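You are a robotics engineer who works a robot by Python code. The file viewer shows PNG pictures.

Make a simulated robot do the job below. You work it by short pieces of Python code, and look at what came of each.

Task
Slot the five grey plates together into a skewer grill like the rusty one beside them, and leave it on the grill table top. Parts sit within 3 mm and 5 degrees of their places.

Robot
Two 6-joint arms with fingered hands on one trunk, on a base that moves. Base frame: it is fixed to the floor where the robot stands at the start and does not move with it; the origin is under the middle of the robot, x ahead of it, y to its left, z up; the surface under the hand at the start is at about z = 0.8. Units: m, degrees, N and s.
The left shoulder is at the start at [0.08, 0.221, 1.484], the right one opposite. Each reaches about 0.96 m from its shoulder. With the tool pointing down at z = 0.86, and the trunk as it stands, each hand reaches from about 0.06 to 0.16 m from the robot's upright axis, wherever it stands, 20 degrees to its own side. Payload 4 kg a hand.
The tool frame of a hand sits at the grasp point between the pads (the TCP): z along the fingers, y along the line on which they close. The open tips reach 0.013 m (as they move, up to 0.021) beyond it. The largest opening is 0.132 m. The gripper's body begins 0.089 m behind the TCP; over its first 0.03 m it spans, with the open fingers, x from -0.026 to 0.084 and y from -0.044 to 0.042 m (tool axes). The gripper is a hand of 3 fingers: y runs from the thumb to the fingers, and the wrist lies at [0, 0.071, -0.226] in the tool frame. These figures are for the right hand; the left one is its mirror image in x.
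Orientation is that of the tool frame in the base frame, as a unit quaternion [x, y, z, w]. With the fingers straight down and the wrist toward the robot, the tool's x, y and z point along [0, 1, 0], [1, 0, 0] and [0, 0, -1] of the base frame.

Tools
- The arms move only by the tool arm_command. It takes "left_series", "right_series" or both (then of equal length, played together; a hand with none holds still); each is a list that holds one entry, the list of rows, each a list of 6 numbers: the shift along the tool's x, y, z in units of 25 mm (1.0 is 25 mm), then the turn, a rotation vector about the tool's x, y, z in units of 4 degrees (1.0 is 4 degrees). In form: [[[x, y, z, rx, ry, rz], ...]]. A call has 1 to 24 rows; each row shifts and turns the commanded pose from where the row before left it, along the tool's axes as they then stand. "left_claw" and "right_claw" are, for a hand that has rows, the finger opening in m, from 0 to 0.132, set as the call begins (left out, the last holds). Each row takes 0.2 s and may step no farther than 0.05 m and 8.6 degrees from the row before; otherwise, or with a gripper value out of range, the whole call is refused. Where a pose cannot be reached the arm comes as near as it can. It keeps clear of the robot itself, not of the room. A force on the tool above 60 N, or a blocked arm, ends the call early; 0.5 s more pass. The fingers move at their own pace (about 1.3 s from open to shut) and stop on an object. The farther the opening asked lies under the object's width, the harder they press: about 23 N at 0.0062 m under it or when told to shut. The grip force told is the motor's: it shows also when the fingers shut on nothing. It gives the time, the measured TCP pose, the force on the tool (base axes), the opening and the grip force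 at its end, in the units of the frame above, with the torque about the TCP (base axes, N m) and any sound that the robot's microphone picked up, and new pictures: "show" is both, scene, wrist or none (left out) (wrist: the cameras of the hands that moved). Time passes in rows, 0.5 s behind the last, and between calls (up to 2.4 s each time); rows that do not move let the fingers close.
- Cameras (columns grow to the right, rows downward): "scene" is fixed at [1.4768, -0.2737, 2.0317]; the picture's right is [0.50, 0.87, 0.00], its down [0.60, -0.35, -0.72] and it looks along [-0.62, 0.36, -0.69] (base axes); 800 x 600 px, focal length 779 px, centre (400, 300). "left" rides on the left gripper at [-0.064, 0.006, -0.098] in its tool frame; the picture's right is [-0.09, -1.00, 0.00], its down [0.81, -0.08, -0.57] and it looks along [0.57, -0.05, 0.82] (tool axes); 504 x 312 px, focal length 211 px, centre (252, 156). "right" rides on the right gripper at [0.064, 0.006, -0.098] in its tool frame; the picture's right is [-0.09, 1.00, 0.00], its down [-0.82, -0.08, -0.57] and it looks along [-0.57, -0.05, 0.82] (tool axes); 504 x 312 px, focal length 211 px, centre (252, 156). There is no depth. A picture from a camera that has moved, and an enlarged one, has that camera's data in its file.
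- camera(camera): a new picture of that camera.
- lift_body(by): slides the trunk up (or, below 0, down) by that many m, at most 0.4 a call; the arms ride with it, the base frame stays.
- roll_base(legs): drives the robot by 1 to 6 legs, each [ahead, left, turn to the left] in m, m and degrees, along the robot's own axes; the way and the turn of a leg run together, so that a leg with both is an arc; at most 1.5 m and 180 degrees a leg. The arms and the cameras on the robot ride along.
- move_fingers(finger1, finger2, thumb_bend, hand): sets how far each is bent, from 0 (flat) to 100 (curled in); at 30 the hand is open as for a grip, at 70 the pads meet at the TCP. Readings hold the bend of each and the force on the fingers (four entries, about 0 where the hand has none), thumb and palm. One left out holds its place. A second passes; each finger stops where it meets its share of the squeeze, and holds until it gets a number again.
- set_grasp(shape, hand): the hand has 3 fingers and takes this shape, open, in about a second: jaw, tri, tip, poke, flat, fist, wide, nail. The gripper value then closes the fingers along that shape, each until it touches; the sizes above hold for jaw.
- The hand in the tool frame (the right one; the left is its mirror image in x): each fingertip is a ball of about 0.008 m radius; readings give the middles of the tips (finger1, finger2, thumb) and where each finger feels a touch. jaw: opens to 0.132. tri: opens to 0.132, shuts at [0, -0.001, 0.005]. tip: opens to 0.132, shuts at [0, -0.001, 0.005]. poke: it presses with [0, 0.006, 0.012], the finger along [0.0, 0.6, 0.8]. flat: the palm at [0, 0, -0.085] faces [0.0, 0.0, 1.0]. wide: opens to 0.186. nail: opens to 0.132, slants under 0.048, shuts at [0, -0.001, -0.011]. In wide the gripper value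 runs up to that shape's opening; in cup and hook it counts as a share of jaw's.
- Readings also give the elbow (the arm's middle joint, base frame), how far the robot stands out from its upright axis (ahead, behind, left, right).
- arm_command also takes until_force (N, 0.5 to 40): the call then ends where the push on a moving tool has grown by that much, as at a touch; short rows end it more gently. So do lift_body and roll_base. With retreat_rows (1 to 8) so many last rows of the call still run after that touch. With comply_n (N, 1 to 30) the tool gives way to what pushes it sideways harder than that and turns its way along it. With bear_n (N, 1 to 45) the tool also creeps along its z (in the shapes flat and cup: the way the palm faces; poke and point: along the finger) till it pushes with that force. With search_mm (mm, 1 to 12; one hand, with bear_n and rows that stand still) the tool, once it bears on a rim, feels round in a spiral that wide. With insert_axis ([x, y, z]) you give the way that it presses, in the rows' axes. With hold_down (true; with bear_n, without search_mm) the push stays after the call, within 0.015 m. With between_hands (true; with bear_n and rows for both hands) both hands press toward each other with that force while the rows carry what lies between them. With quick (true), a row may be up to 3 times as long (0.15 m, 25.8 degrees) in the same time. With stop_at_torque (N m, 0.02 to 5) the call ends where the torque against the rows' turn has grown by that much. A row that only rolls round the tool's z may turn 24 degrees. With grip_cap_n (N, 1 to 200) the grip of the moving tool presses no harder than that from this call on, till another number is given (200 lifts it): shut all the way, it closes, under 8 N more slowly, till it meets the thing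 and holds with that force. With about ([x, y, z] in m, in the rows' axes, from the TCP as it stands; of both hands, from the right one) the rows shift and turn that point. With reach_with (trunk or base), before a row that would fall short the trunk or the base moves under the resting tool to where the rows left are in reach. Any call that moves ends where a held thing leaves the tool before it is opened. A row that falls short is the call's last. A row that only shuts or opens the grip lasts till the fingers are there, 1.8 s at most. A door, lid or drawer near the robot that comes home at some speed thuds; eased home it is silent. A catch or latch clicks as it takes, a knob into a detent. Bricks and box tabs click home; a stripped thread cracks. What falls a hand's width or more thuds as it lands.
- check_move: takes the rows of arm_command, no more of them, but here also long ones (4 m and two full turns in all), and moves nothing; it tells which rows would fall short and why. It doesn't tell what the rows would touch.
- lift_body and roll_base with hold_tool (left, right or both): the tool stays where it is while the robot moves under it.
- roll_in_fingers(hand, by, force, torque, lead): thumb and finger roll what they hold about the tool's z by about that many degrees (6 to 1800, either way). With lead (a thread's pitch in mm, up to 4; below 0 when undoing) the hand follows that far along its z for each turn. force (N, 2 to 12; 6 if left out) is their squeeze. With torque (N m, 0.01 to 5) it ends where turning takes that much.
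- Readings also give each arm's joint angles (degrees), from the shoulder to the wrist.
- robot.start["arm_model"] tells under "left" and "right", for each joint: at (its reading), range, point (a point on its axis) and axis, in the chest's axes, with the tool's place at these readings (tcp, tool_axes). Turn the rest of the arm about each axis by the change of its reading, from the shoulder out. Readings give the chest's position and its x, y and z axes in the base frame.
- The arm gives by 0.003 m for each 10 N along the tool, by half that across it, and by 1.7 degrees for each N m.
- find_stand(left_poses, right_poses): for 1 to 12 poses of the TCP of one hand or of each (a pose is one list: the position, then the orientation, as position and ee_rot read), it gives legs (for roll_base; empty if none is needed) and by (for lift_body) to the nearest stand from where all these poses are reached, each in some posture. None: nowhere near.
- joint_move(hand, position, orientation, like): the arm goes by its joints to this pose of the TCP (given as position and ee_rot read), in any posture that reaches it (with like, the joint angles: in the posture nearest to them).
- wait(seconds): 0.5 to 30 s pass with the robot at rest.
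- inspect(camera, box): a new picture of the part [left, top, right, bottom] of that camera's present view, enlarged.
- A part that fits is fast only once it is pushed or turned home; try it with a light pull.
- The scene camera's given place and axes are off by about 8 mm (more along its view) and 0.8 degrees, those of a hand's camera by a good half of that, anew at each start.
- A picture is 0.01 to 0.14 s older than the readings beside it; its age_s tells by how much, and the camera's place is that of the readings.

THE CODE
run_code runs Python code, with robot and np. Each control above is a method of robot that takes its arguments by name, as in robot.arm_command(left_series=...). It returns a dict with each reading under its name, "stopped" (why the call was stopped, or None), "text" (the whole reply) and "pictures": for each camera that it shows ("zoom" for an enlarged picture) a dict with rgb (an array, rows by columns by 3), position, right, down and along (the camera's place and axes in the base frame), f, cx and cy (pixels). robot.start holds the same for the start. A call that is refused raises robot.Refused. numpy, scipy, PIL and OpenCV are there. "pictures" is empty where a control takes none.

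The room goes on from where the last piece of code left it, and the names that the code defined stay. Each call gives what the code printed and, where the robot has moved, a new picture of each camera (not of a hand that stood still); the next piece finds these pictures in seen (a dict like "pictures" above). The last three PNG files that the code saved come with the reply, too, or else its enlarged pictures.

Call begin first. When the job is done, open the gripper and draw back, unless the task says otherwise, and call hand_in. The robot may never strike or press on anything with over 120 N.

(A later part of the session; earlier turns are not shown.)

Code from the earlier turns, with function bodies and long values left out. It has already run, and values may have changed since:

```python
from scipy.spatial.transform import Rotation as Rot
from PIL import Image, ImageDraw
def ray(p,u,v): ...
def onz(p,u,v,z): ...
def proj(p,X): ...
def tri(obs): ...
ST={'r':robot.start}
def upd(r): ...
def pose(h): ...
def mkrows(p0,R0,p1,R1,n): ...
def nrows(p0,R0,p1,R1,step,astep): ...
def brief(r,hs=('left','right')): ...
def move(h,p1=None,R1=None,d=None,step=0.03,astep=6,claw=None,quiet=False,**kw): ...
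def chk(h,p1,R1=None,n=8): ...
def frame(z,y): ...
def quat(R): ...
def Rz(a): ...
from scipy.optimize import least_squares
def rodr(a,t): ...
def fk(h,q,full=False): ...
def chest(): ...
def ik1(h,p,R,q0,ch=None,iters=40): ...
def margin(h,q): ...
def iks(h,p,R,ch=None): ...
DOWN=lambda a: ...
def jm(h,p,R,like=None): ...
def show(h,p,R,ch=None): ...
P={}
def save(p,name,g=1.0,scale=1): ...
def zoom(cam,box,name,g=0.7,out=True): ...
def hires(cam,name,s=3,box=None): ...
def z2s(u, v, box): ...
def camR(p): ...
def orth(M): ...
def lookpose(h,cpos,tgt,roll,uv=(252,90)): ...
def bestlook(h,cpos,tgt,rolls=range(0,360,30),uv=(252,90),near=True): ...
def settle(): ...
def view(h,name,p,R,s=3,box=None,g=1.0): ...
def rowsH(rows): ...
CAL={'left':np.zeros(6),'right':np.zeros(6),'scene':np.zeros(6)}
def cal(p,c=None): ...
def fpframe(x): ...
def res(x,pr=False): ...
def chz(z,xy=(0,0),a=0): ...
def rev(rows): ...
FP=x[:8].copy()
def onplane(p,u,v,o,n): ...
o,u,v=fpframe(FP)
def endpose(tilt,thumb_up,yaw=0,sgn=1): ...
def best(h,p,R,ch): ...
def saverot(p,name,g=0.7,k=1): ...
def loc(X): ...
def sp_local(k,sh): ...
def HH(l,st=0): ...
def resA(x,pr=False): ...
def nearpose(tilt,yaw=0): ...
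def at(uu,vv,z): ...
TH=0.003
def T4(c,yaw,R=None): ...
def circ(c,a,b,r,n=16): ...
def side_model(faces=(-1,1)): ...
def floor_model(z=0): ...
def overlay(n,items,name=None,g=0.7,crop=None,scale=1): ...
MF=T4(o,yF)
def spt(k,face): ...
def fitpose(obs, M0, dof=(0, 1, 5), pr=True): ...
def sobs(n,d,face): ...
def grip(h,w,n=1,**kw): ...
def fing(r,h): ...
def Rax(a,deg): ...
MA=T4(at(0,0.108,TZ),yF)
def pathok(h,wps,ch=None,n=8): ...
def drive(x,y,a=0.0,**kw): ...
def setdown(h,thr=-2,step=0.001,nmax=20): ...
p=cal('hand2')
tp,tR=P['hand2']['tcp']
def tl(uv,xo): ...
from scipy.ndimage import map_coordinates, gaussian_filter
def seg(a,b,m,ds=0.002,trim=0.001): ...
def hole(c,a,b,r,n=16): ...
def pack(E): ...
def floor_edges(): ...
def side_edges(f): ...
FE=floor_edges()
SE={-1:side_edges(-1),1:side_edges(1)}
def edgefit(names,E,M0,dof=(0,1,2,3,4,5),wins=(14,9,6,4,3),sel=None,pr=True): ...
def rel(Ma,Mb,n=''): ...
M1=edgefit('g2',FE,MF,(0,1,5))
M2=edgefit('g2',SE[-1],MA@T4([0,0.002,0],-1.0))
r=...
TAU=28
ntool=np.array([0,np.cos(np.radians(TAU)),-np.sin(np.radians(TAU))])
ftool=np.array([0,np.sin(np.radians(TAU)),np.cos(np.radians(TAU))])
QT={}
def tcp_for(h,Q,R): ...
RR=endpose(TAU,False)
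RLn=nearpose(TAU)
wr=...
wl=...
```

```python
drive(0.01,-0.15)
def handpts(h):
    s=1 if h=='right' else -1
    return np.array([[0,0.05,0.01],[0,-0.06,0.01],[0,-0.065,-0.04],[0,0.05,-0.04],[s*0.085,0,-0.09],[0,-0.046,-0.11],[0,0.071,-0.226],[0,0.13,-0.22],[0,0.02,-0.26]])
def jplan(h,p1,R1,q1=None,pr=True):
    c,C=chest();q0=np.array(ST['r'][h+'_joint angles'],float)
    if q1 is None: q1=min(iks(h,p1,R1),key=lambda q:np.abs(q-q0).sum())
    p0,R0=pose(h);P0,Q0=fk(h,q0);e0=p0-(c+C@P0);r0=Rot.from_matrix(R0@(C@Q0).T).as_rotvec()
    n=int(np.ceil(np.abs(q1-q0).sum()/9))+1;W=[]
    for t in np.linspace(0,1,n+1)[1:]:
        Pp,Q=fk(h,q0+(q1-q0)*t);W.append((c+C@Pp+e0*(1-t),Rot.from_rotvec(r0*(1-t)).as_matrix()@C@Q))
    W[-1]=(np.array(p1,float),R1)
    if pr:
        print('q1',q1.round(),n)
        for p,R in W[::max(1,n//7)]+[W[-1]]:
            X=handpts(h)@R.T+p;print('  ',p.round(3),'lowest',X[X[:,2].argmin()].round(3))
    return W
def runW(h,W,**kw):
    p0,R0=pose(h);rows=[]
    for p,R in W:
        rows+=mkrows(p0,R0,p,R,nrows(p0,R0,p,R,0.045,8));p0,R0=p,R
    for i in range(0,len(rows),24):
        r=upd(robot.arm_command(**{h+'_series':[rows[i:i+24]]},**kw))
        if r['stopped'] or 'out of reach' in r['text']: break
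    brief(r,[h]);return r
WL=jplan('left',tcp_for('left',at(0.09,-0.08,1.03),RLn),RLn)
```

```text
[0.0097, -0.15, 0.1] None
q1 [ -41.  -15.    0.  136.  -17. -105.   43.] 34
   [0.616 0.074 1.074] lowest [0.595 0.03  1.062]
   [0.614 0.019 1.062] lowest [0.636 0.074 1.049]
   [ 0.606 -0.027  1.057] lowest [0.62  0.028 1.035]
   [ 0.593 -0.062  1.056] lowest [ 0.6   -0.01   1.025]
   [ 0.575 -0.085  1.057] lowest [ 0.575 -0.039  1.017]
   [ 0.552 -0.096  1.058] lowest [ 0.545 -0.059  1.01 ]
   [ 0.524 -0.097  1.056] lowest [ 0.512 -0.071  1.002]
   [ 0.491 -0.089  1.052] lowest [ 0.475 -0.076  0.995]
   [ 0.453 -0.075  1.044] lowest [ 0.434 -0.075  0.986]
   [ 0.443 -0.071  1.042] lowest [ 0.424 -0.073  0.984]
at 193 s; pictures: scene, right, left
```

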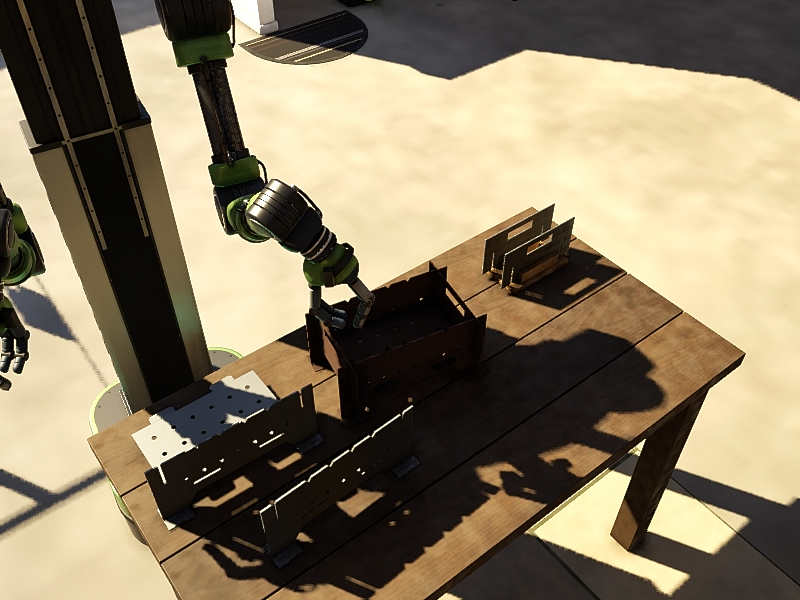

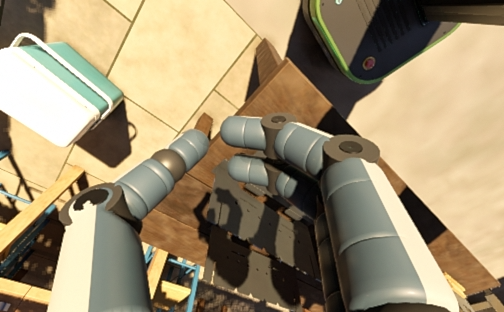

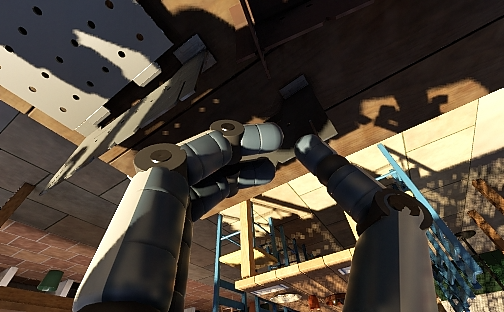

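```python
runW('left',WL)
wl=[(tcp_for('left',at(0.112,-0.115,0.92),RLn),RLn),(tcp_for('left',at(0.112,-0.115,0.86),RLn),RLn)]
if pathok('left',wl): runW('left',wl)
wr=[([0.51,-0.43,1.0],frame([-0.1,0.5,-0.85],[-0.4,0.8,0.4])),(tcp_for('right',at(-0.20,0.035,0.92),RR),RR),(tcp_for('right',at(-0.17,0.04,0.86),RR),RR)]
if pathok('right',wr): runW('right',wr)
settle()
hires('left','g1',3);hires('right','g2',3)
M1=edgefit('g1',FE,MF);M2=edgefit('g2',FE,MF)
overlay('g1',[(floor_model(),MF)],crop=(250,0,1350,800));overlay('g2',[(floor_model(),MF)],crop=(250,0,1350,800))
```

```text
left p [ 0.4423 -0.0725  1.0425] y [0.464 0.063 0.883] z [ 0.874  0.128 -0.469] F [-0.1, 0.8, -0.6] T [0.03, 0.01, -0.02] w 0.0159 gf 0.1 J [-41.7, -15.3, 0.0, 135.7, -17.5, -105.2, 43.0]
   left joints allow a turn about the tool's z of: [20.0, -100.0]
left margins [12, 24] q [-44. -25.   0. 114. -18. -75.  55.]
left p [ 0.4045 -0.0578  0.8742] y [0.462 0.075 0.884] z [ 0.875  0.127 -0.468] F [0.3, -0.7, 0.2] T [0.01, 0.0, 0.0] w 0.0159 gf 0.2 J [-45.4, -25.6, 0.0, 114.3, -18.1, -75.6, 56.4]
   left joints allow a turn about the tool's z of: [260.0, -80.0]
right margins [5, 5, 16] q [  11.   27.    0.   55.   21.  -89. -110.]
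right p [ 0.5909 -0.3039  0.8711] y [-0.067  0.458  0.887] z [-0.132  0.877 -0.463] F [0.4, 0.5, -0.9] T [-0.01, -0.02, -0.02] w 0.0156 gf 0.1 J [10.8, 26.0, 0.0, 56.5, 21.1, -90.1, -110.5]
   right joints allow a turn about the tool's z of: [40.0, -60.0]
['g1'] n 143 in 123 med 0.31 pos [ 0.5251 -0.1468  0.8282] zyx [ 8.35 -0.24  0.35]
['g2'] n 253 in 224 med 0.34 pos [ 0.5304 -0.1485  0.8295] zyx [8.1  0.13 0.1 ]
at 207 s; pictures: scene, right, left, g1_ov.png, g2_ov.png
```

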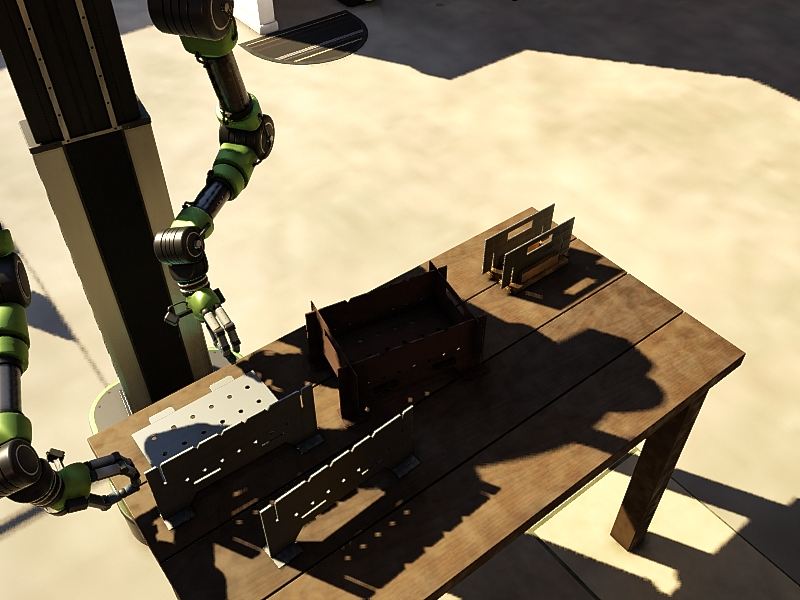

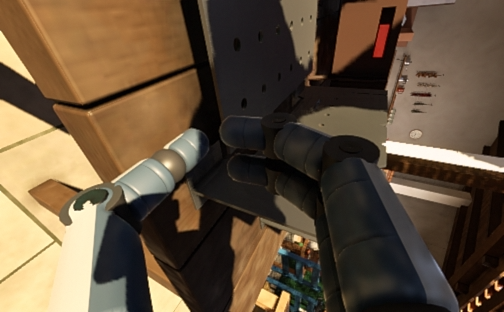

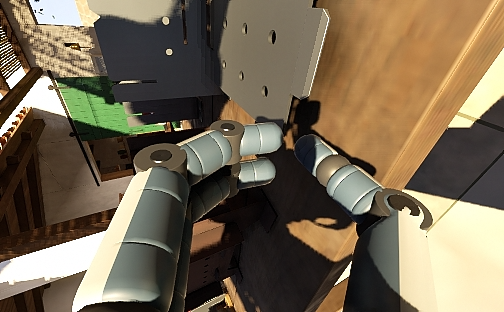

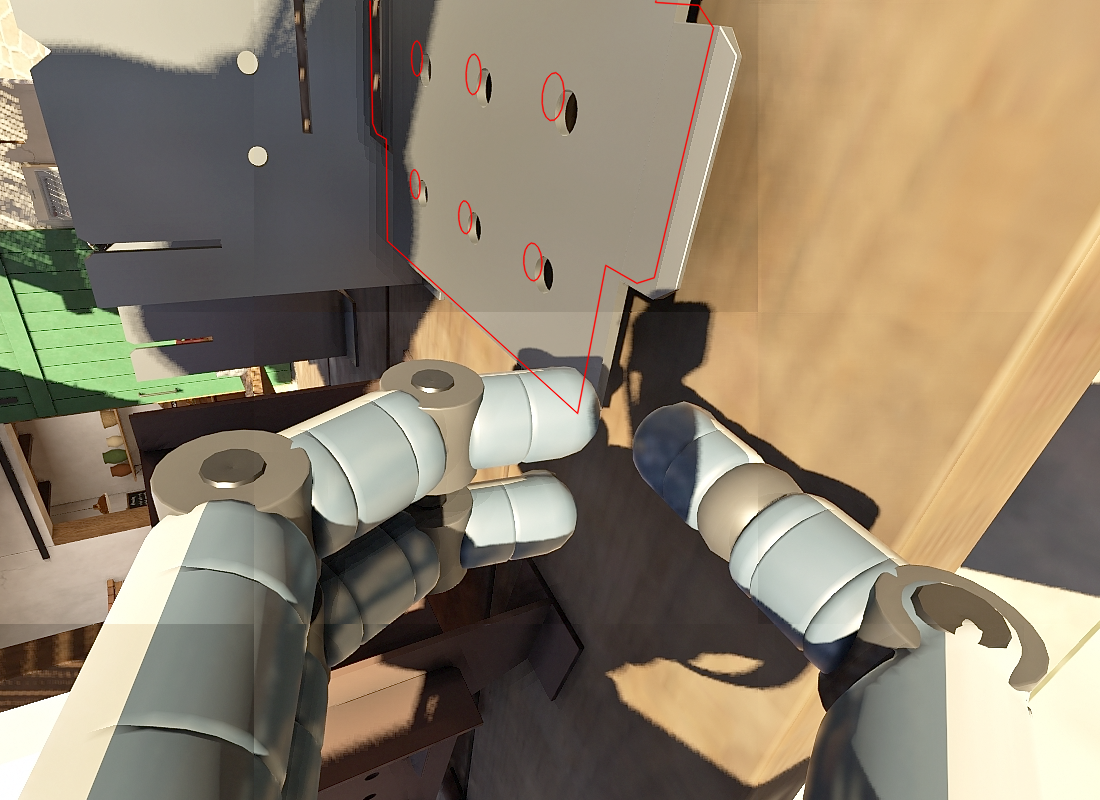

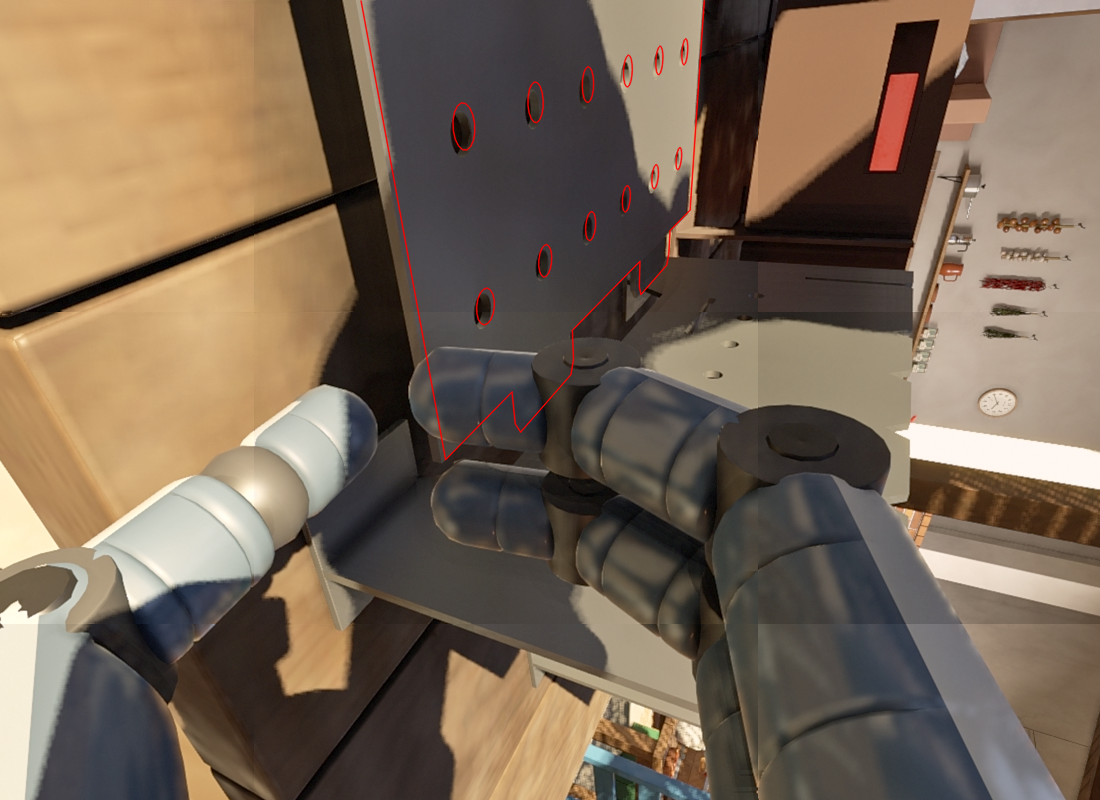

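```python
P['cl1']=P['g1'];P['cr1']=P['g2']
def refobs(n,M,E=FE,k=12):
    # turn an edge fit into exact point observations for the visible part
    p=cal(n);X=E[0][::k];uv=proj(p,X@M[:3,:3].T+M[:3,3]);H_,W_=p['rgb'].shape[:2]
    ok=(uv[:,0]>0)&(uv[:,0]<W_)&(uv[:,1]>0)&(uv[:,1]<H_);return X[ok],uv[ok]
BA={}
for n in ('r1','r2','r3','r4','l1','l2','l3'): BA[n]=refobs(n,edgefit(n,FE,MF,wins=(6,4,3),pr=False))
BA['cl1']=refobs('cl1',M1);BA['cr1']=refobs('cr1',M2)
names=list(BA)
def resB(x,pr=False):
    M=T4(x[:3],np.degrees(x[3]));out=[];cs={'left':x[4:10],'right':x[10:16]}
    for i,n in enumerate(names):
        p=cal(n,cs[P[n]['cam']]);dp=x[16+6*i:22+6*i];p['position']=p['position']+dp[:3]
        R=Rot.from_rotvec(dp[3:]).as_matrix()@camR(p);p['right'],p['down'],p['along']=R.T
        X,uv=BA[n];e=proj(p,X@M[:3,:3].T+M[:3,3])-uv;out+=list(e.ravel()/1.0)+list(dp[:3]/0.0007)+list(dp[3:]/0.002)
        if pr: print(n,e.std().round(2),(dp[:3]*1000).round(1),np.degrees(dp[3:]).round(2))
    for c_ in cs.values(): out+=list(c_[:3]/0.004)+list(c_[3:]/0.008)
    return np.array(out)
xb=least_squares(resB,np.r_[o,FP[3],CAL['left'],CAL['right'],np.zeros(6*len(names))],x_scale=0.01).x;resB(xb,True);print(xb[:4],xb[4:10],xb[10:16],CAL)
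for n,h,c_ in (('cl1','left',xb[4:10]),('cr1','right',xb[10:16])):
    tp,tR=P[n]['tcp'];T_=np.array(ST['r'][h+'_fingertips'])@tR.T+tp
    print(h,proj(cal(n),T_).round()-[250,0],proj(cal(n,c_),T_).round()-[250,0])
```

```text
r1 0.1 [ 0.3  0.1 -0.2] [ 0.   -0.08  0.06]
r2 0.11 [-0.1 -0.2 -0.7] [-0.09  0.01 -0.02]
r3 0.14 [-0.2  1.  -0.1] [ 0.1   0.   -0.07]
r4 0.12 [ 0.3 -0.1 -0.6] [0.06 0.01 0.01]
l1 0.09 [-0.1 -0.  -0.2] [-0.02  0.    0.03]
l2 0.04 [ 0.1 -0.2 -0.3] [-0.01  0.01 -0.04]
l3 0.05 [0.6 0.4 0.3] [ 0.04 -0.08  0.03]
cl1 0.1 [ 0.3 -0.4  0.8] [-0.01 -0.06 -0.06]
cr1 0.18 [-1.2 -0.7  0.9] [0.03 0.03 0.13]
[ 0.5277 -0.1485  0.831   0.1499] [-0.0023 -0.0018 -0.0017 -0.0112  0.0031 -0.003 ] [ 0.0018  0.0009  0.0024  0.0009  0.0013 -0.0011] {'left': array([ 0.0008,  0.0007, -0.0013, -0.008 , -0.0042, -0.0001]), 'right': array([ 0.0007,  0.0009,  0.0015, -0.0034, -0.0006,  0.0045]), 'scene': array([-0.0021,  0.0032, -0.0029, -0.005 , -0.0065, -0.0032])}
left [[533. 395.]
 [520. 504.]
 [662. 440.]] [[546. 408.]
 [531. 515.]
 [672. 452.]]
right [[469. 388.]
 [488. 497.]
 [338. 431.]] [[462. 390.]
 [481. 500.]
 [329. 433.]]
at 207 s; pictures: none, as the robot has not moved
```

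```python
CAL['left']=xb[4:10].copy();CAL['right']=xb[10:16].copy()
o=xb[:3].copy();yF=np.degrees(xb[3]);u=Rz(yF)@[0,1,0];v=Rz(yF)@[1,0,0];MF=T4(o,yF)
RR=endpose(TAU,False);RLn=nearpose(TAU)
def tipsW(h):
    p,R=pose(h);return np.array(ST['r'][h+'_fingertips'])@R.T+p
def inpart(M,X): return (np.array(X)-M[:3,3])@M[:3,:3]
move('left',tcp_for('left',at(0.112,-0.105,0.8335),RLn),RLn,step=0.01,until_force=4)
move('right',tcp_for('right',at(-0.157,0.043,0.8335),RR),RR,step=0.01,until_force=4)
settle();hires('left','g1',3,[84,0,420,208]);hires('right','g2',3,[84,0,420,208])
M1=edgefit('g1',FE,MF,(0,1,2));M2=edgefit('g2',FE,MF,(0,1,2))
print((inpart(M1,tipsW('left'))*1000).round(1),(inpart(M2,tipsW('right'))*1000).round(1))
```

```text
left p [ 0.4146 -0.0499  0.8436] y [0.463 0.074 0.883] z [ 0.874  0.129 -0.469] F [0.5, -0.3, 0.6] T [-0.01, 0.0, 0.02] w 0.0159 gf 0.1 J [-42.3, -24.6, 0.0, 108.7, -17.8, -70.3, 54.7]
   left joints allow a turn about the tool's z of: [290.0, -250.0]
right p [ 0.5919 -0.2927  0.8463] y [-0.068  0.46   0.885] z [-0.13   0.876 -0.465] F [-0.1, 0.0, -0.6] T [-0.04, 0.01, 0.02] w 0.0156 gf 0.1 J [9.5, 27.3, 0.0, 50.2, 21.3, -85.0, -111.0]
   right joints allow a turn about the tool's z of: [30.0, -60.0]
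['g1'] n 127 in 110 med 0.35 pos [ 0.5276 -0.1475  0.8302] zyx [8.59 0.   0.  ]
['g2'] n 240 in 185 med 0.39 pos [ 0.5288 -0.1478  0.8313] zyx [8.59 0.   0.  ]
[[-103.7  101.6   10.9]
 [-103.6  125.6   10.3]
 [-108.6  113.8  -17. ]] [[  29.2 -160.    12.6]
 [  52.2 -159.3   12.6]
 [  40.9 -163.8  -15.8]]
at 210 s; pictures: scene, right, left, 399_zoom.png, 400_zoom.png, 401_zoom.png
```

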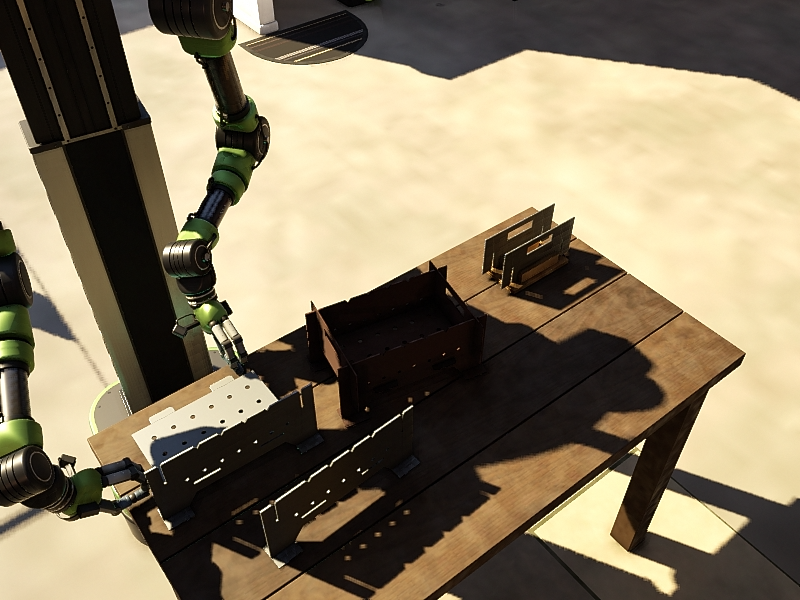

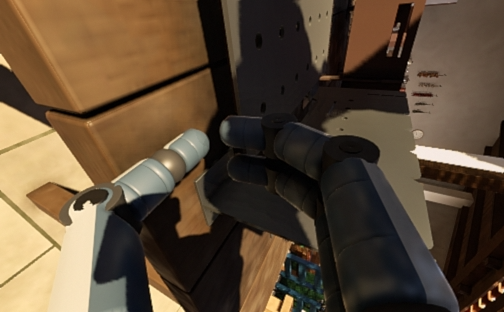

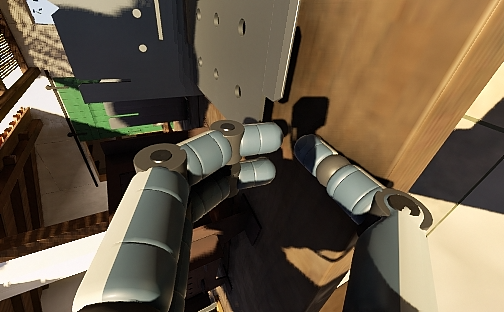

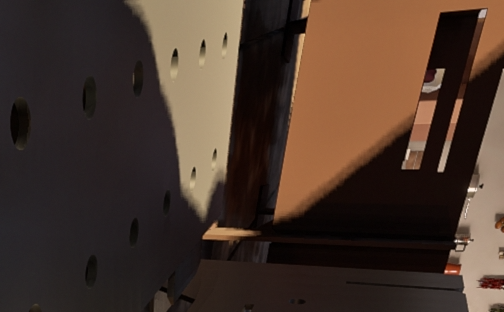

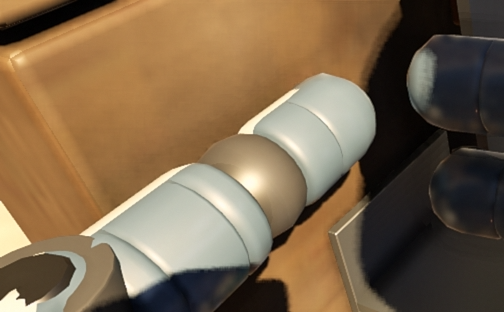

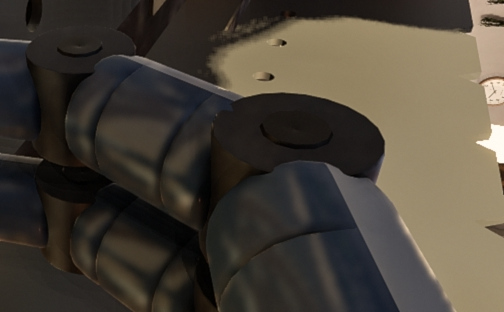

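```python
def tiny(): Image.fromarray(np.zeros((8,8,3),np.uint8)).save('none.png')
move('left',d=v*0.046-u*0.0012+[0,0,0.0005],step=0.008,until_force=3)
move('right',d=u*0.046+v*0.003+[0,0,-0.0015],step=0.008,until_force=3)
r=settle();fing(r,'left');fing(r,'right')
hires('left','g1',3,[84,0,420,208]);hires('right','g2',3,[84,0,420,208])
M1=edgefit('g1',FE,MF,(0,1,2));M2=edgefit('g2',FE,MF,(0,1,2))
print((inpart(M1,tipsW('left'))*1000).round(1),(inpart(M2,tipsW('right'))*1000).round(1));tiny()
```

```text
left p [ 0.4621 -0.0435  0.8423] y [0.46  0.069 0.885] z [ 0.876  0.129 -0.465] F [-0.8, -0.1, 0.5] T [-0.01, -0.04, 0.01] w 0.0159 gf 0.0 J [-34.1, -19.7, 0.0, 105.1, -15.8, -69.3, 45.9]
   left joints allow a turn about the tool's z of: [240.0, -80.0]
right p [ 0.5908 -0.2461  0.8461] y [-0.067  0.459  0.886] z [-0.132  0.876 -0.464] F [0.1, 0.3, -0.8] T [0.0, 0.06, -0.01] w 0.0156 gf 0.0 J [4.4, 25.6, 0.0, 52.7, 21.8, -83.8, -106.1]
   right joints allow a turn about the tool's z of: [40.0, -60.0]
  tips [[-0.0121, -0.005, -0.0049], [0.0119, -0.0054, -0.0046], [0.0003, -0.0319, 0.0039]] bend [78.0, 78.0, 56.0] ff [0.0, 0.1, 0.0, 0.0, 0.0, 0.0] mean [0.07, -0.04, -0.02]
  tips [[0.0116, -0.0055, -0.0055], [-0.0114, -0.0051, -0.0049], [-0.0001, -0.0324, 0.0043]] bend [78.0, 78.0, 56.0] ff [0.1, 0.0, 0.0, 0.0, 0.1, 0.1] mean [-0.25, -0.22, 0.07]
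['g1'] n 129 in 104 med 0.42 pos [ 0.528  -0.1475  0.8287] zyx [8.59 0.   0.  ]
['g2'] n 235 in 190 med 0.44 pos [ 0.5276 -0.1485  0.8293] zyx [8.59 0.   0.  ]
[[-56.4 100.7  11.4]
 [-56.2 124.7  10.9]
 [-61.  113.1 -16.5]] [[  36.  -113.3   14. ]
 [  59.  -112.7   14. ]
 [  47.7 -117.2  -14.4]]
at 216 s; pictures: scene, right, left, none.png
```

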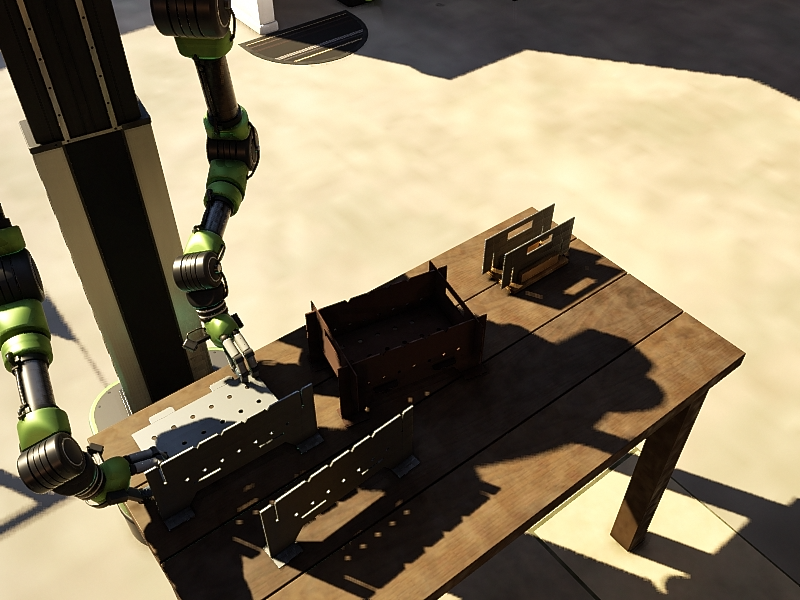

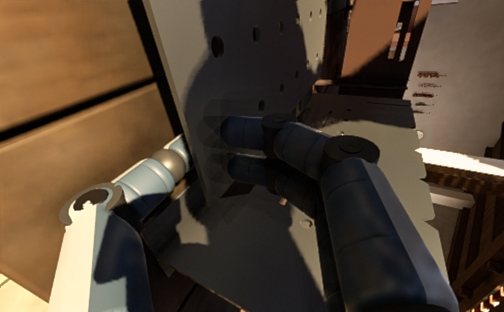

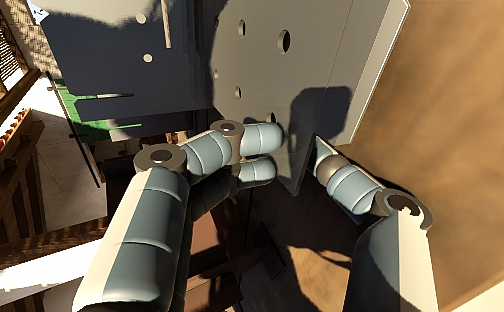

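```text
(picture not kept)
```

```python
move('left',d=[0,0,-0.002],quiet=True);move('right',d=-v*0.002+[0,0,-0.004],quiet=True)
for h in ('left','right'):
    for k in range(6):
        r=settle();ff=r[h+'_finger forces'];print(h,k,ff,r[h+'_mean force'])
        if ff[0]+ff[1]>0.6 or r[h+'_mean force'][2]>0.8: break
        move(h,d=[0,0,-0.0007],quiet=True)
for t in (62,65,68):
    for h in ('left','right'):
        r=upd(robot.move_fingers(thumb_bend=t,hand=h))
    r=settle();print(t);fing(r,'left');fing(r,'right')
brief(r)
```

```text
left 0 [1.1, 0.0, 0.0, 0.1, 0.0, 0.0] [-0.11, -0.21, 1.36]
right 0 [1.4, 1.6, 0.0, 0.0, 0.0, 0.1] [0.42, 0.0, 2.15]
62
  tips [[-0.0114, -0.0052, -0.0064], [0.0122, -0.0044, -0.0045], [-0.0007, -0.0223, 0.0041]] bend [78.0, 78.0, 63.0] ff [0.1, 2.5, 0.1, 0.0, 1.4, 0.1] mean [-0.69, -0.48, 1.05]
  tips [[0.0123, -0.0048, -0.0056], [-0.012, -0.0046, -0.0048], [-0.0005, -0.0223, 0.0047]] bend [78.0, 78.0, 62.0] ff [1.0, 0.9, 0.1, 0.1, 0.4, 0.0] mean [-0.23, -0.03, 1.42]
65
  tips [[-0.0129, -0.0029, -0.0044], [0.012, -0.0047, -0.006], [0.0004, -0.019, 0.0051]] bend [77.0, 78.0, 65.0] ff [4.3, 2.3, 0.1, 0.0, 10.1, 0.0] mean [-0.84, 1.49, -0.22]
  tips [[0.0119, -0.0063, -0.0041], [-0.0117, -0.007, -0.0041], [-0.0005, -0.0227, 0.0048]] bend [78.0, 78.0, 63.0] ff [7.1, 9.5, 0.0, 0.0, 11.3, 0.0] mean [0.71, -1.31, 1.93]
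68
  tips [[-0.0118, -0.0045, -0.0069], [0.0127, -0.0032, -0.0018], [-0.0001, -0.0174, 0.0067]] bend [78.0, 76.0, 68.0] ff [2.5, 11.2, 0.0, 0.1, 17.6, 0.0] mean [-1.46, 1.54, 0.26]
  tips [[0.012, -0.0053, -0.0039], [-0.0115, -0.0047, -0.0039], [0.0001, -0.0185, 0.004]] bend [78.0, 78.0, 65.0] ff [12.5, 12.1, 0.0, 0.0, 23.1, 0.0] mean [0.63, -0.38, 1.85]
left p [ 0.4592 -0.0419  0.8418] y [0.46  0.066 0.886] z [ 0.876  0.129 -0.464] F [-2.5, 1.9, -0.4] T [0.17, -0.1, 0.0] w 0.0068 gf 15.7 J [-34.3, -19.9, 0.0, 104.8, -16.1, -68.9, 46.3]
right p [ 0.5897 -0.2446  0.8409] y [-0.066  0.458  0.887] z [-0.126  0.877 -0.463] F [1.3, 0.7, 1.9] T [0.31, 0.07, -0.05] w 0.0056 gf 23.5 J [4.4, 25.7, 0.0, 51.7, 22.1, -83.0, -106.5]
at 228 s; pictures: scene, right, left
```

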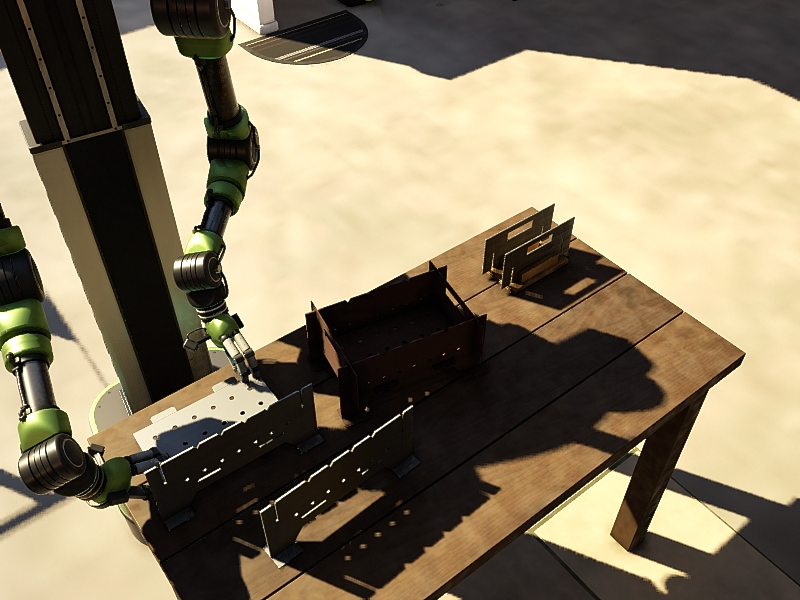

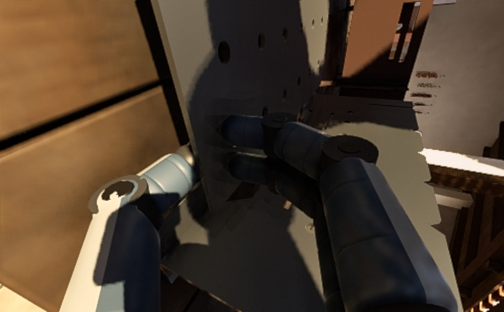

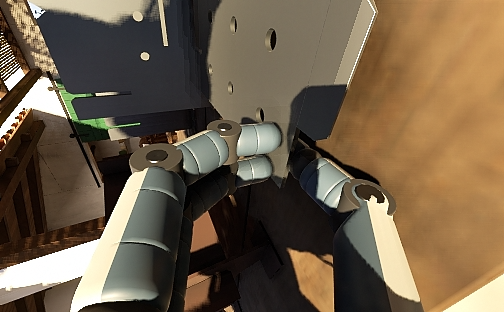

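```python
def both(d=(0,0,0),rv=(0,0,0),about=None,step=0.003,dl=(0,0,0),dr=(0,0,0),**kw):
    Rd=Rot.from_rotvec(np.radians(rv)).as_matrix();about=np.zeros(3) if about is None else np.array(about);a={};T={}
    for h,e in (('left',dl),('right',dr)):
        p,R=pose(h);T[h]=(p,R,Rd@(p-about)+about+np.array(d)+np.array(e),Rd@R)
    n=max(nrows(*T[h],step,1) for h in T)
    r=upd(robot.arm_command(**{h+'_series':[mkrows(*T[h],n)] for h in T},**kw))
    if r['stopped'] or 'reach' in r['text']: brief(r)
    return r
def forces(t=0.5):
    r=upd(robot.wait(seconds=t))
    for h in ('left','right'): print(h[0],'Fvuz',(np.array(r[h+'_mean force'])@Rz(yF)).round(1),'T',r[h+'_ft_torque'],'ff',[r[h+'_finger forces'][i] for i in (0,1,4)],'bend',r[h+'_bend'],'p',r[h+'_position'])
    return r
both([0,0,0.008],step=0.002);forces(1)
hires('left','g1',3,[84,0,420,208]);hires('right','g2',3,[84,0,420,208])
Mg=MF@T4([0,0,0.006],0)
M1=edgefit('g1',FE,Mg);M2=edgefit('g2',FE,Mg)
overlay('g1',[(floor_model(),M1)]);overlay('g2',[(floor_model(),M2)])
```

```text
l Fvuz [-0.9  1.7 -5.4] T [-0.11, -0.08, -0.01] ff [9.7, 4.3, 19.4] bend [78.0, 80.0, 64.0] p [0.4595, -0.0431, 0.8475]
r Fvuz [ 1.1 -1.4 -4.1] T [0.3, 0.19, 0.0] ff [12.1, 6.6, 23.1] bend [78.0, 78.0, 65.0] p [0.5877, -0.2445, 0.8479]
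['g1'] n 134 in 113 med 0.34 pos [ 0.5308 -0.1472  0.8347] zyx [ 7.37  3.32 -1.45]
['g2'] n 238 in 192 med 0.33 pos [ 0.5313 -0.148   0.8362] zyx [ 7.23  3.3  -1.31]
at 231 s; pictures: scene, right, left, g1_ov.png, g2_ov.png
```

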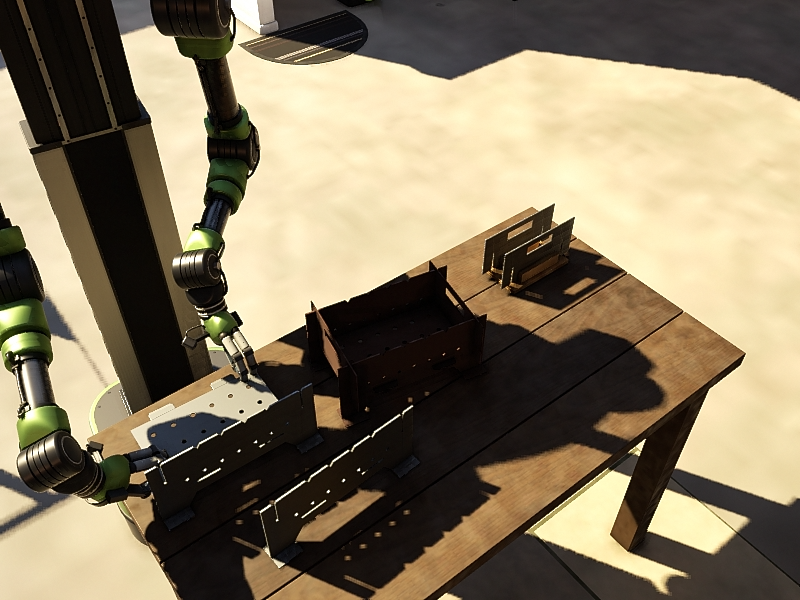

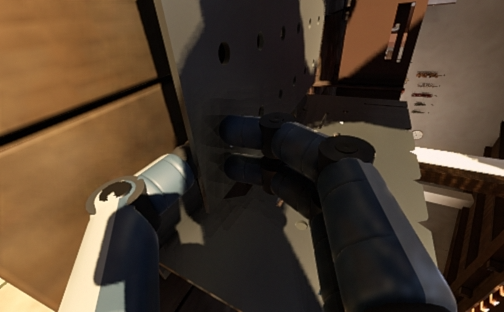

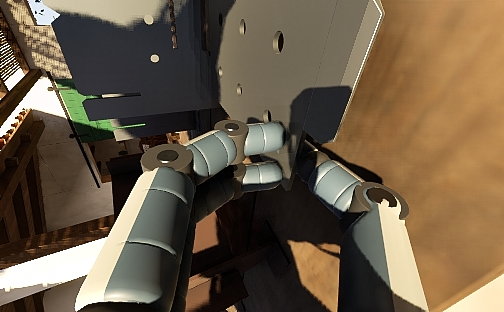

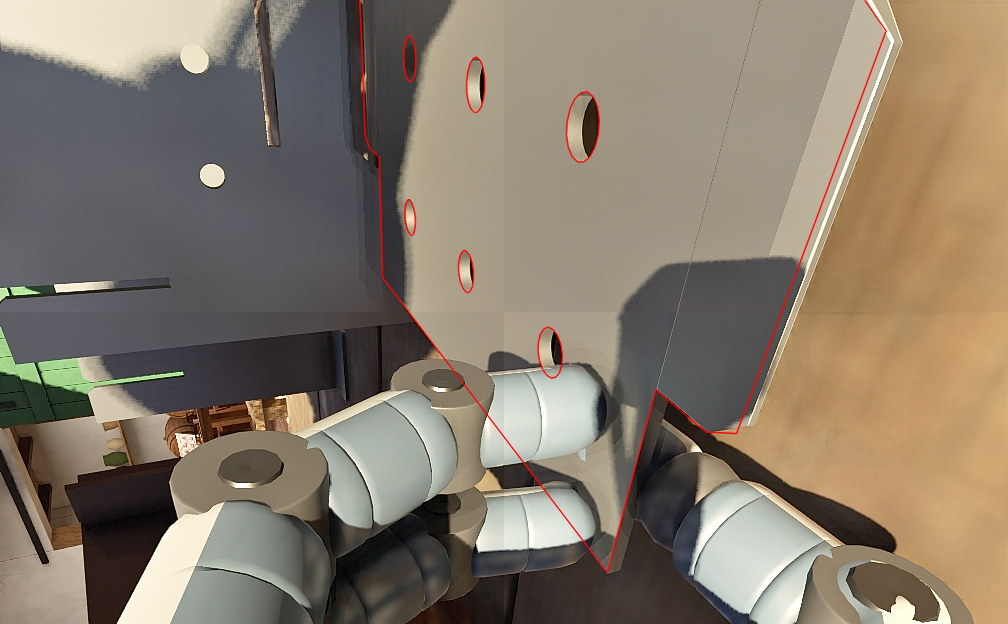

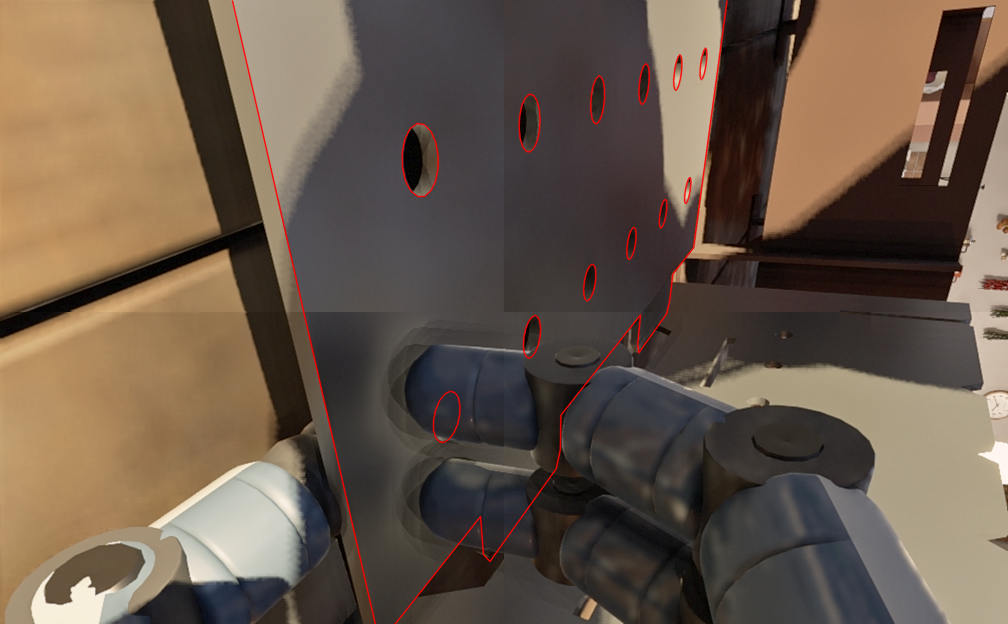

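```python
def Qw(h):
    p,R=pose(h);return p+R@QT[h]
def pivot(rots,ds=None,n=None):
    # rots: hand -> world rotation vector (deg) about the pinch point; ds: hand -> shift
    T={}
    for h in rots:
        p,R=pose(h);Rd=Rot.from_rotvec(np.radians(rots[h])).as_matrix();q=Qw(h)
        T[h]=(p,R,Rd@(p-q)+q+(np.array(ds[h]) if ds else 0),Rd@R)
    n=n or max(nrows(*T[h],0.003,1) for h in T)
    r=upd(robot.arm_command(**{h+'_series':[mkrows(*T[h],n)] for h in T}))
    if r['stopped'] or 'reach' in r['text']: brief(r)
    return r
def look(Mg,s=3):
    hires('left','g1',s,[84,0,420,208]);hires('right','g2',s,[84,0,420,208]);tiny()
    return edgefit('g1',FE,Mg,wins=(25,16,9,6,4,3)),edgefit('g2',FE,Mg,wins=(25,16,9,6,4,3))
pivot({h:-5*pose(h)[1][:,0] for h in ('left','right')},{h:[0,0,0.010] for h in ('left','right')});forces(1)
Mg=M2.copy();Mg[2,3]+=0.01
M1,M2=look(Mg)
```

```text
l Fvuz [-0.2  1.2 -5.1] T [0.03, 0.0, 0.03] ff [2.4, 7.6, 15.1] bend [78.0, 79.0, 65.0] p [0.4608, -0.044, 0.8591]
r Fvuz [ 0.7 -0.9 -5. ] T [0.02, 0.08, 0.02] ff [4.6, 1.5, 10.8] bend [78.0, 79.0, 64.0] p [0.588, -0.2452, 0.8574]
['g1'] n 131 in 113 med 0.28 pos [ 0.5333 -0.1466  0.8463] zyx [ 6.86  5.67 -2.03]
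['g2'] n 221 in 190 med 0.33 pos [ 0.5316 -0.1472  0.8465] zyx [ 6.73  5.68 -2.05]
at 233 s; pictures: scene, right, left, none.png
```

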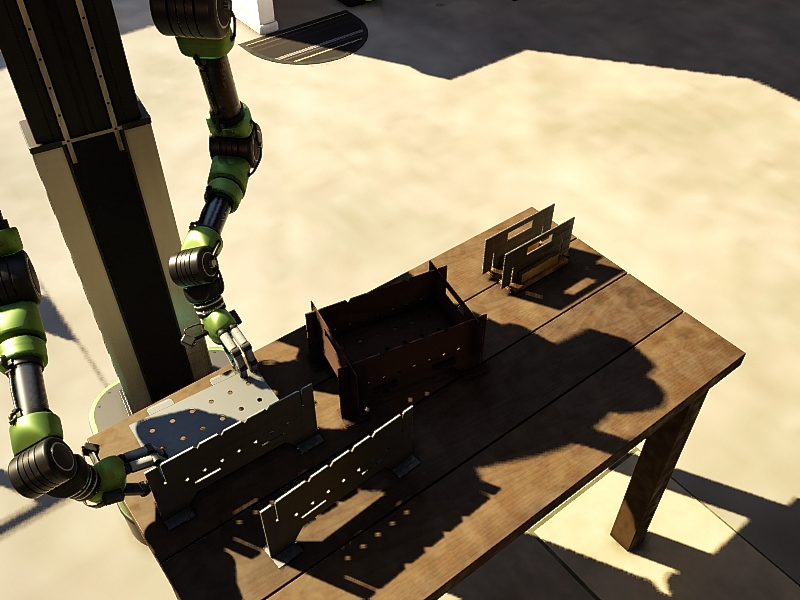

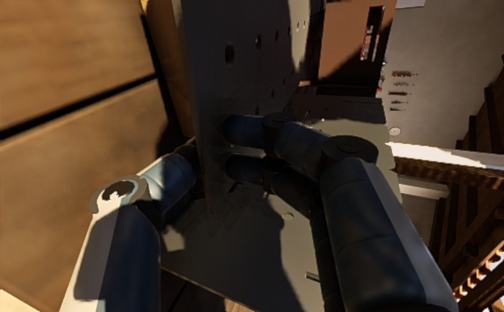

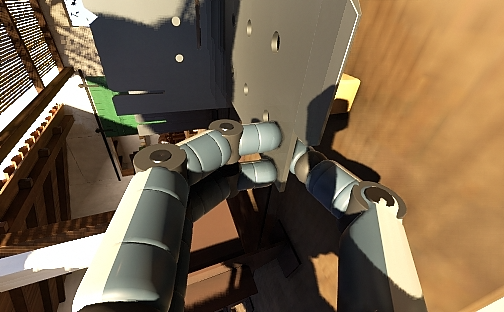

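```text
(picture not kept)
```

```python
for h in ('left','right'): r=upd(robot.move_fingers(thumb_bend=72,hand=h))
forces(1);M1,M2=look(M2)
for h,M in (('left',M1),('right',M2)): print((inpart(M,tipsW(h))*1000).round(1))
```

```text
l Fvuz [-1.4  2.8 -4.9] T [0.01, 0.01, 0.06] ff [4.4, 3.4, 12.8] bend [78.0, 79.0, 70.0] p [0.4601, -0.0434, 0.859]
r Fvuz [ 1.4 -2.7 -4.7] T [-0.01, 0.11, -0.01] ff [10.3, 7.9, 23.1] bend [76.0, 77.0, 68.0] p [0.5899, -0.2468, 0.8571]
['g1'] n 89 in 52 med 0.66 pos [ 0.5405 -0.1433  0.8427] zyx [ 9.71  5.75 -0.37]
['g2'] n 217 in 176 med 0.36 pos [ 0.5347 -0.1476  0.8481] zyx [ 5.62  2.67 -1.8 ]
[[-69.8 100.    5.8]
 [-71.2 124.    5.6]
 [-58.5 112.  -10. ]]
[[  32.8 -108.4    6.1]
 [  56.9 -110.5    6.6]
 [  46.1 -104.9   -9.4]]
at 237 s; pictures: scene, none.png
```

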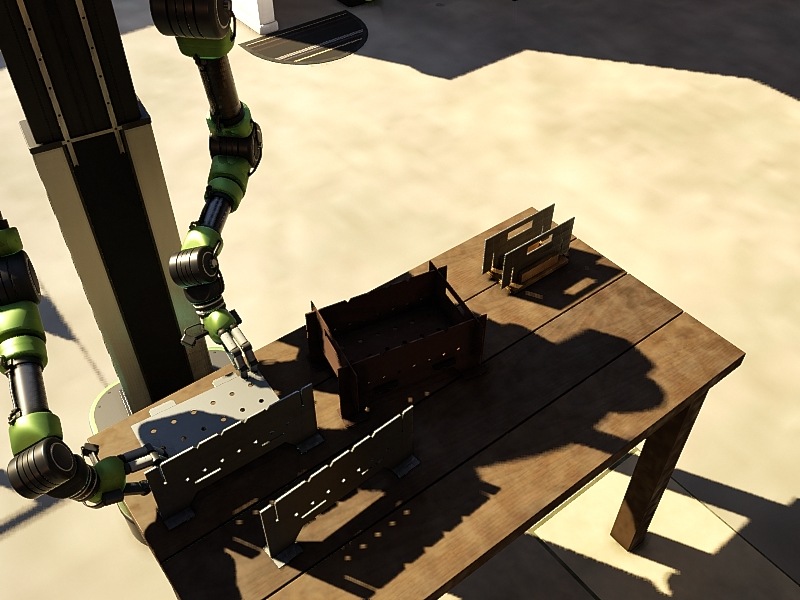

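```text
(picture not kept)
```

```python
M1=edgefit('g1',FE,M2,wins=(25,16,9,6,4,3));print((inpart(M1,tipsW('left'))*1000).round(1))
overlay('g1',[(floor_model(),M1)]);forces(2)
```

```text
['g1'] n 130 in 114 med 0.24 pos [ 0.5357 -0.1472  0.8472] zyx [ 5.75  2.73 -1.8 ]
[[-70.7  98.3   7.4]
 [-73.8 122.1   7.8]
 [-61.1 111.3  -8.7]]
l Fvuz [-1.3  2.8 -4.8] T [-0.01, -0.02, 0.02] ff [4.5, 3.5, 13.0] bend [78.0, 79.0, 70.0] p [0.4601, -0.0433, 0.859]
r Fvuz [ 1.3 -2.8 -4.9] T [0.02, 0.06, -0.02] ff [10.3, 7.9, 23.1] bend [76.0, 77.0, 68.0] p [0.5899, -0.2468, 0.8571]
at 239 s; pictures: scene, g1_ov.png
```

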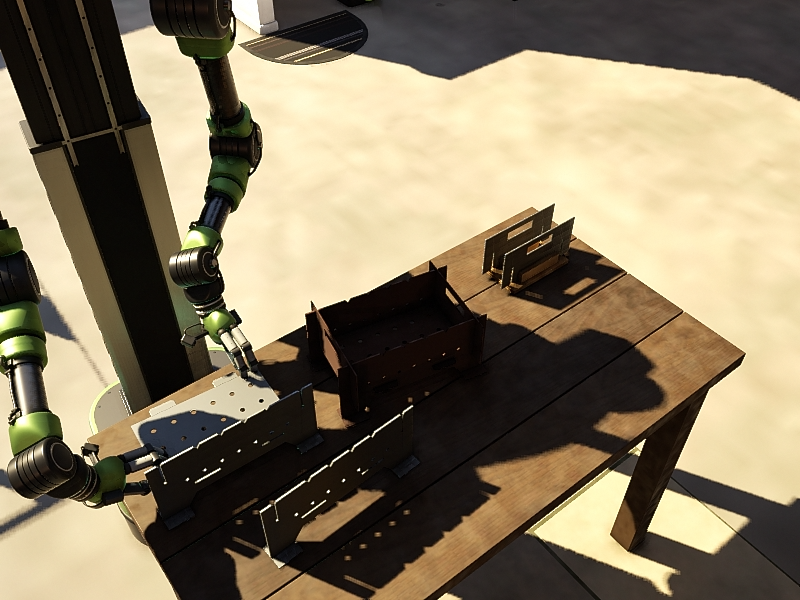

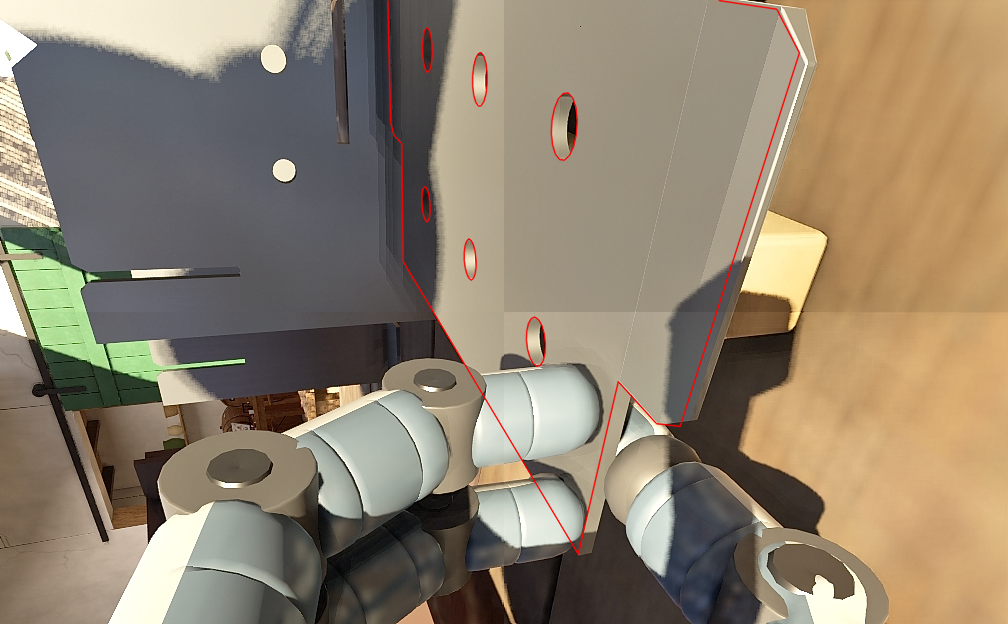

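```python
MA=T4([0.6364,-0.1303,0.7978],7.0)
TIP=np.array([[0.094,s*y_,-0.0015] for s in(-1,1) for y_ in (0.087,0.0433)])
def tabs(MS,MFl,side=1,n=''):
    X=(TIP*[side,1,1])@MFl[:3,:3].T+MFl[:3,3];L=inpart(MS,X)
    D=np.linalg.inv(MS)@MFl;e=Rot.from_matrix(D[:3,:3]).as_euler('ZYX',degrees=True)
    print(n,'gap',((-side*L[:,0]-0.0015)*1000).round(1),'du',((L[:,1]-TIP[:,1])*1000).mean().round(1),'dz',((L[:,2]-0.05685)*1000).round(1),'yaw,aboutU,aboutV',e.round(2));return L
def look2(Mf,Ms,face=-1,side=1,s=3,boxes=None):
    boxes=boxes or {'left':[84,0,420,208],'right':[168,0,420,312]};out={}
    for h,n in (('left','g1'),('right','g2')):
        if h not in boxes: continue
        hires(h,n,s,boxes[h]);a=edgefit(n,FE,Mf,wins=(25,16,9,6,4,3));b=edgefit(n,SE[face],Ms,(0,1,2),wins=(14,9,6));b=edgefit(n,SE[face],b,wins=(6,4,3))
        tabs(b,a,side,h);out[h]=(a,b)
    tiny();return out
O=look2(M2,MA,boxes={'left':[84,0,420,208],'right':[168,0,504,312]})
overlay('g2',[(floor_model(),O['right'][0]),(side_model((-1,)),O['right'][1])],g=0.5)
```

```text
['g1'] n 131 in 114 med 0.26 pos [ 0.5357 -0.1471  0.8471] zyx [ 5.76  2.73 -1.8 ]
['g1'] n 112 in 90 med 0.35 pos [ 0.6368 -0.1323  0.7985] zyx [7. 0. 0.]
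['g1'] n 112 in 90 med 0.3 pos [ 0.6367 -0.1328  0.7989] zyx [ 7.29  0.34 -0.21]
left gap [9.1 8.  4.7 5.8] du -4.1 dz [-12.2 -13.4 -17.  -15.8] yaw,aboutU,aboutV [-1.53  2.4  -1.57]
['g2'] n 215 in 180 med 0.33 pos [ 0.5346 -0.1475  0.848 ] zyx [ 5.57  2.66 -1.8 ]
['g2'] n 226 in 131 med 0.66 pos [ 0.6351 -0.1308  0.7994] zyx [7. 0. 0.]
['g2'] n 198 in 149 med 0.4 pos [ 0.6352 -0.1307  0.7994] zyx [ 7.01 -0.06  0.03]
right gap [8.6 7.5 4.5 5.5] du -6.9 dz [-11.3 -12.7 -16.9 -15.5] yaw,aboutU,aboutV [-1.44  2.72 -1.83]
at 239 s; pictures: none.png, g2_ov.png
```

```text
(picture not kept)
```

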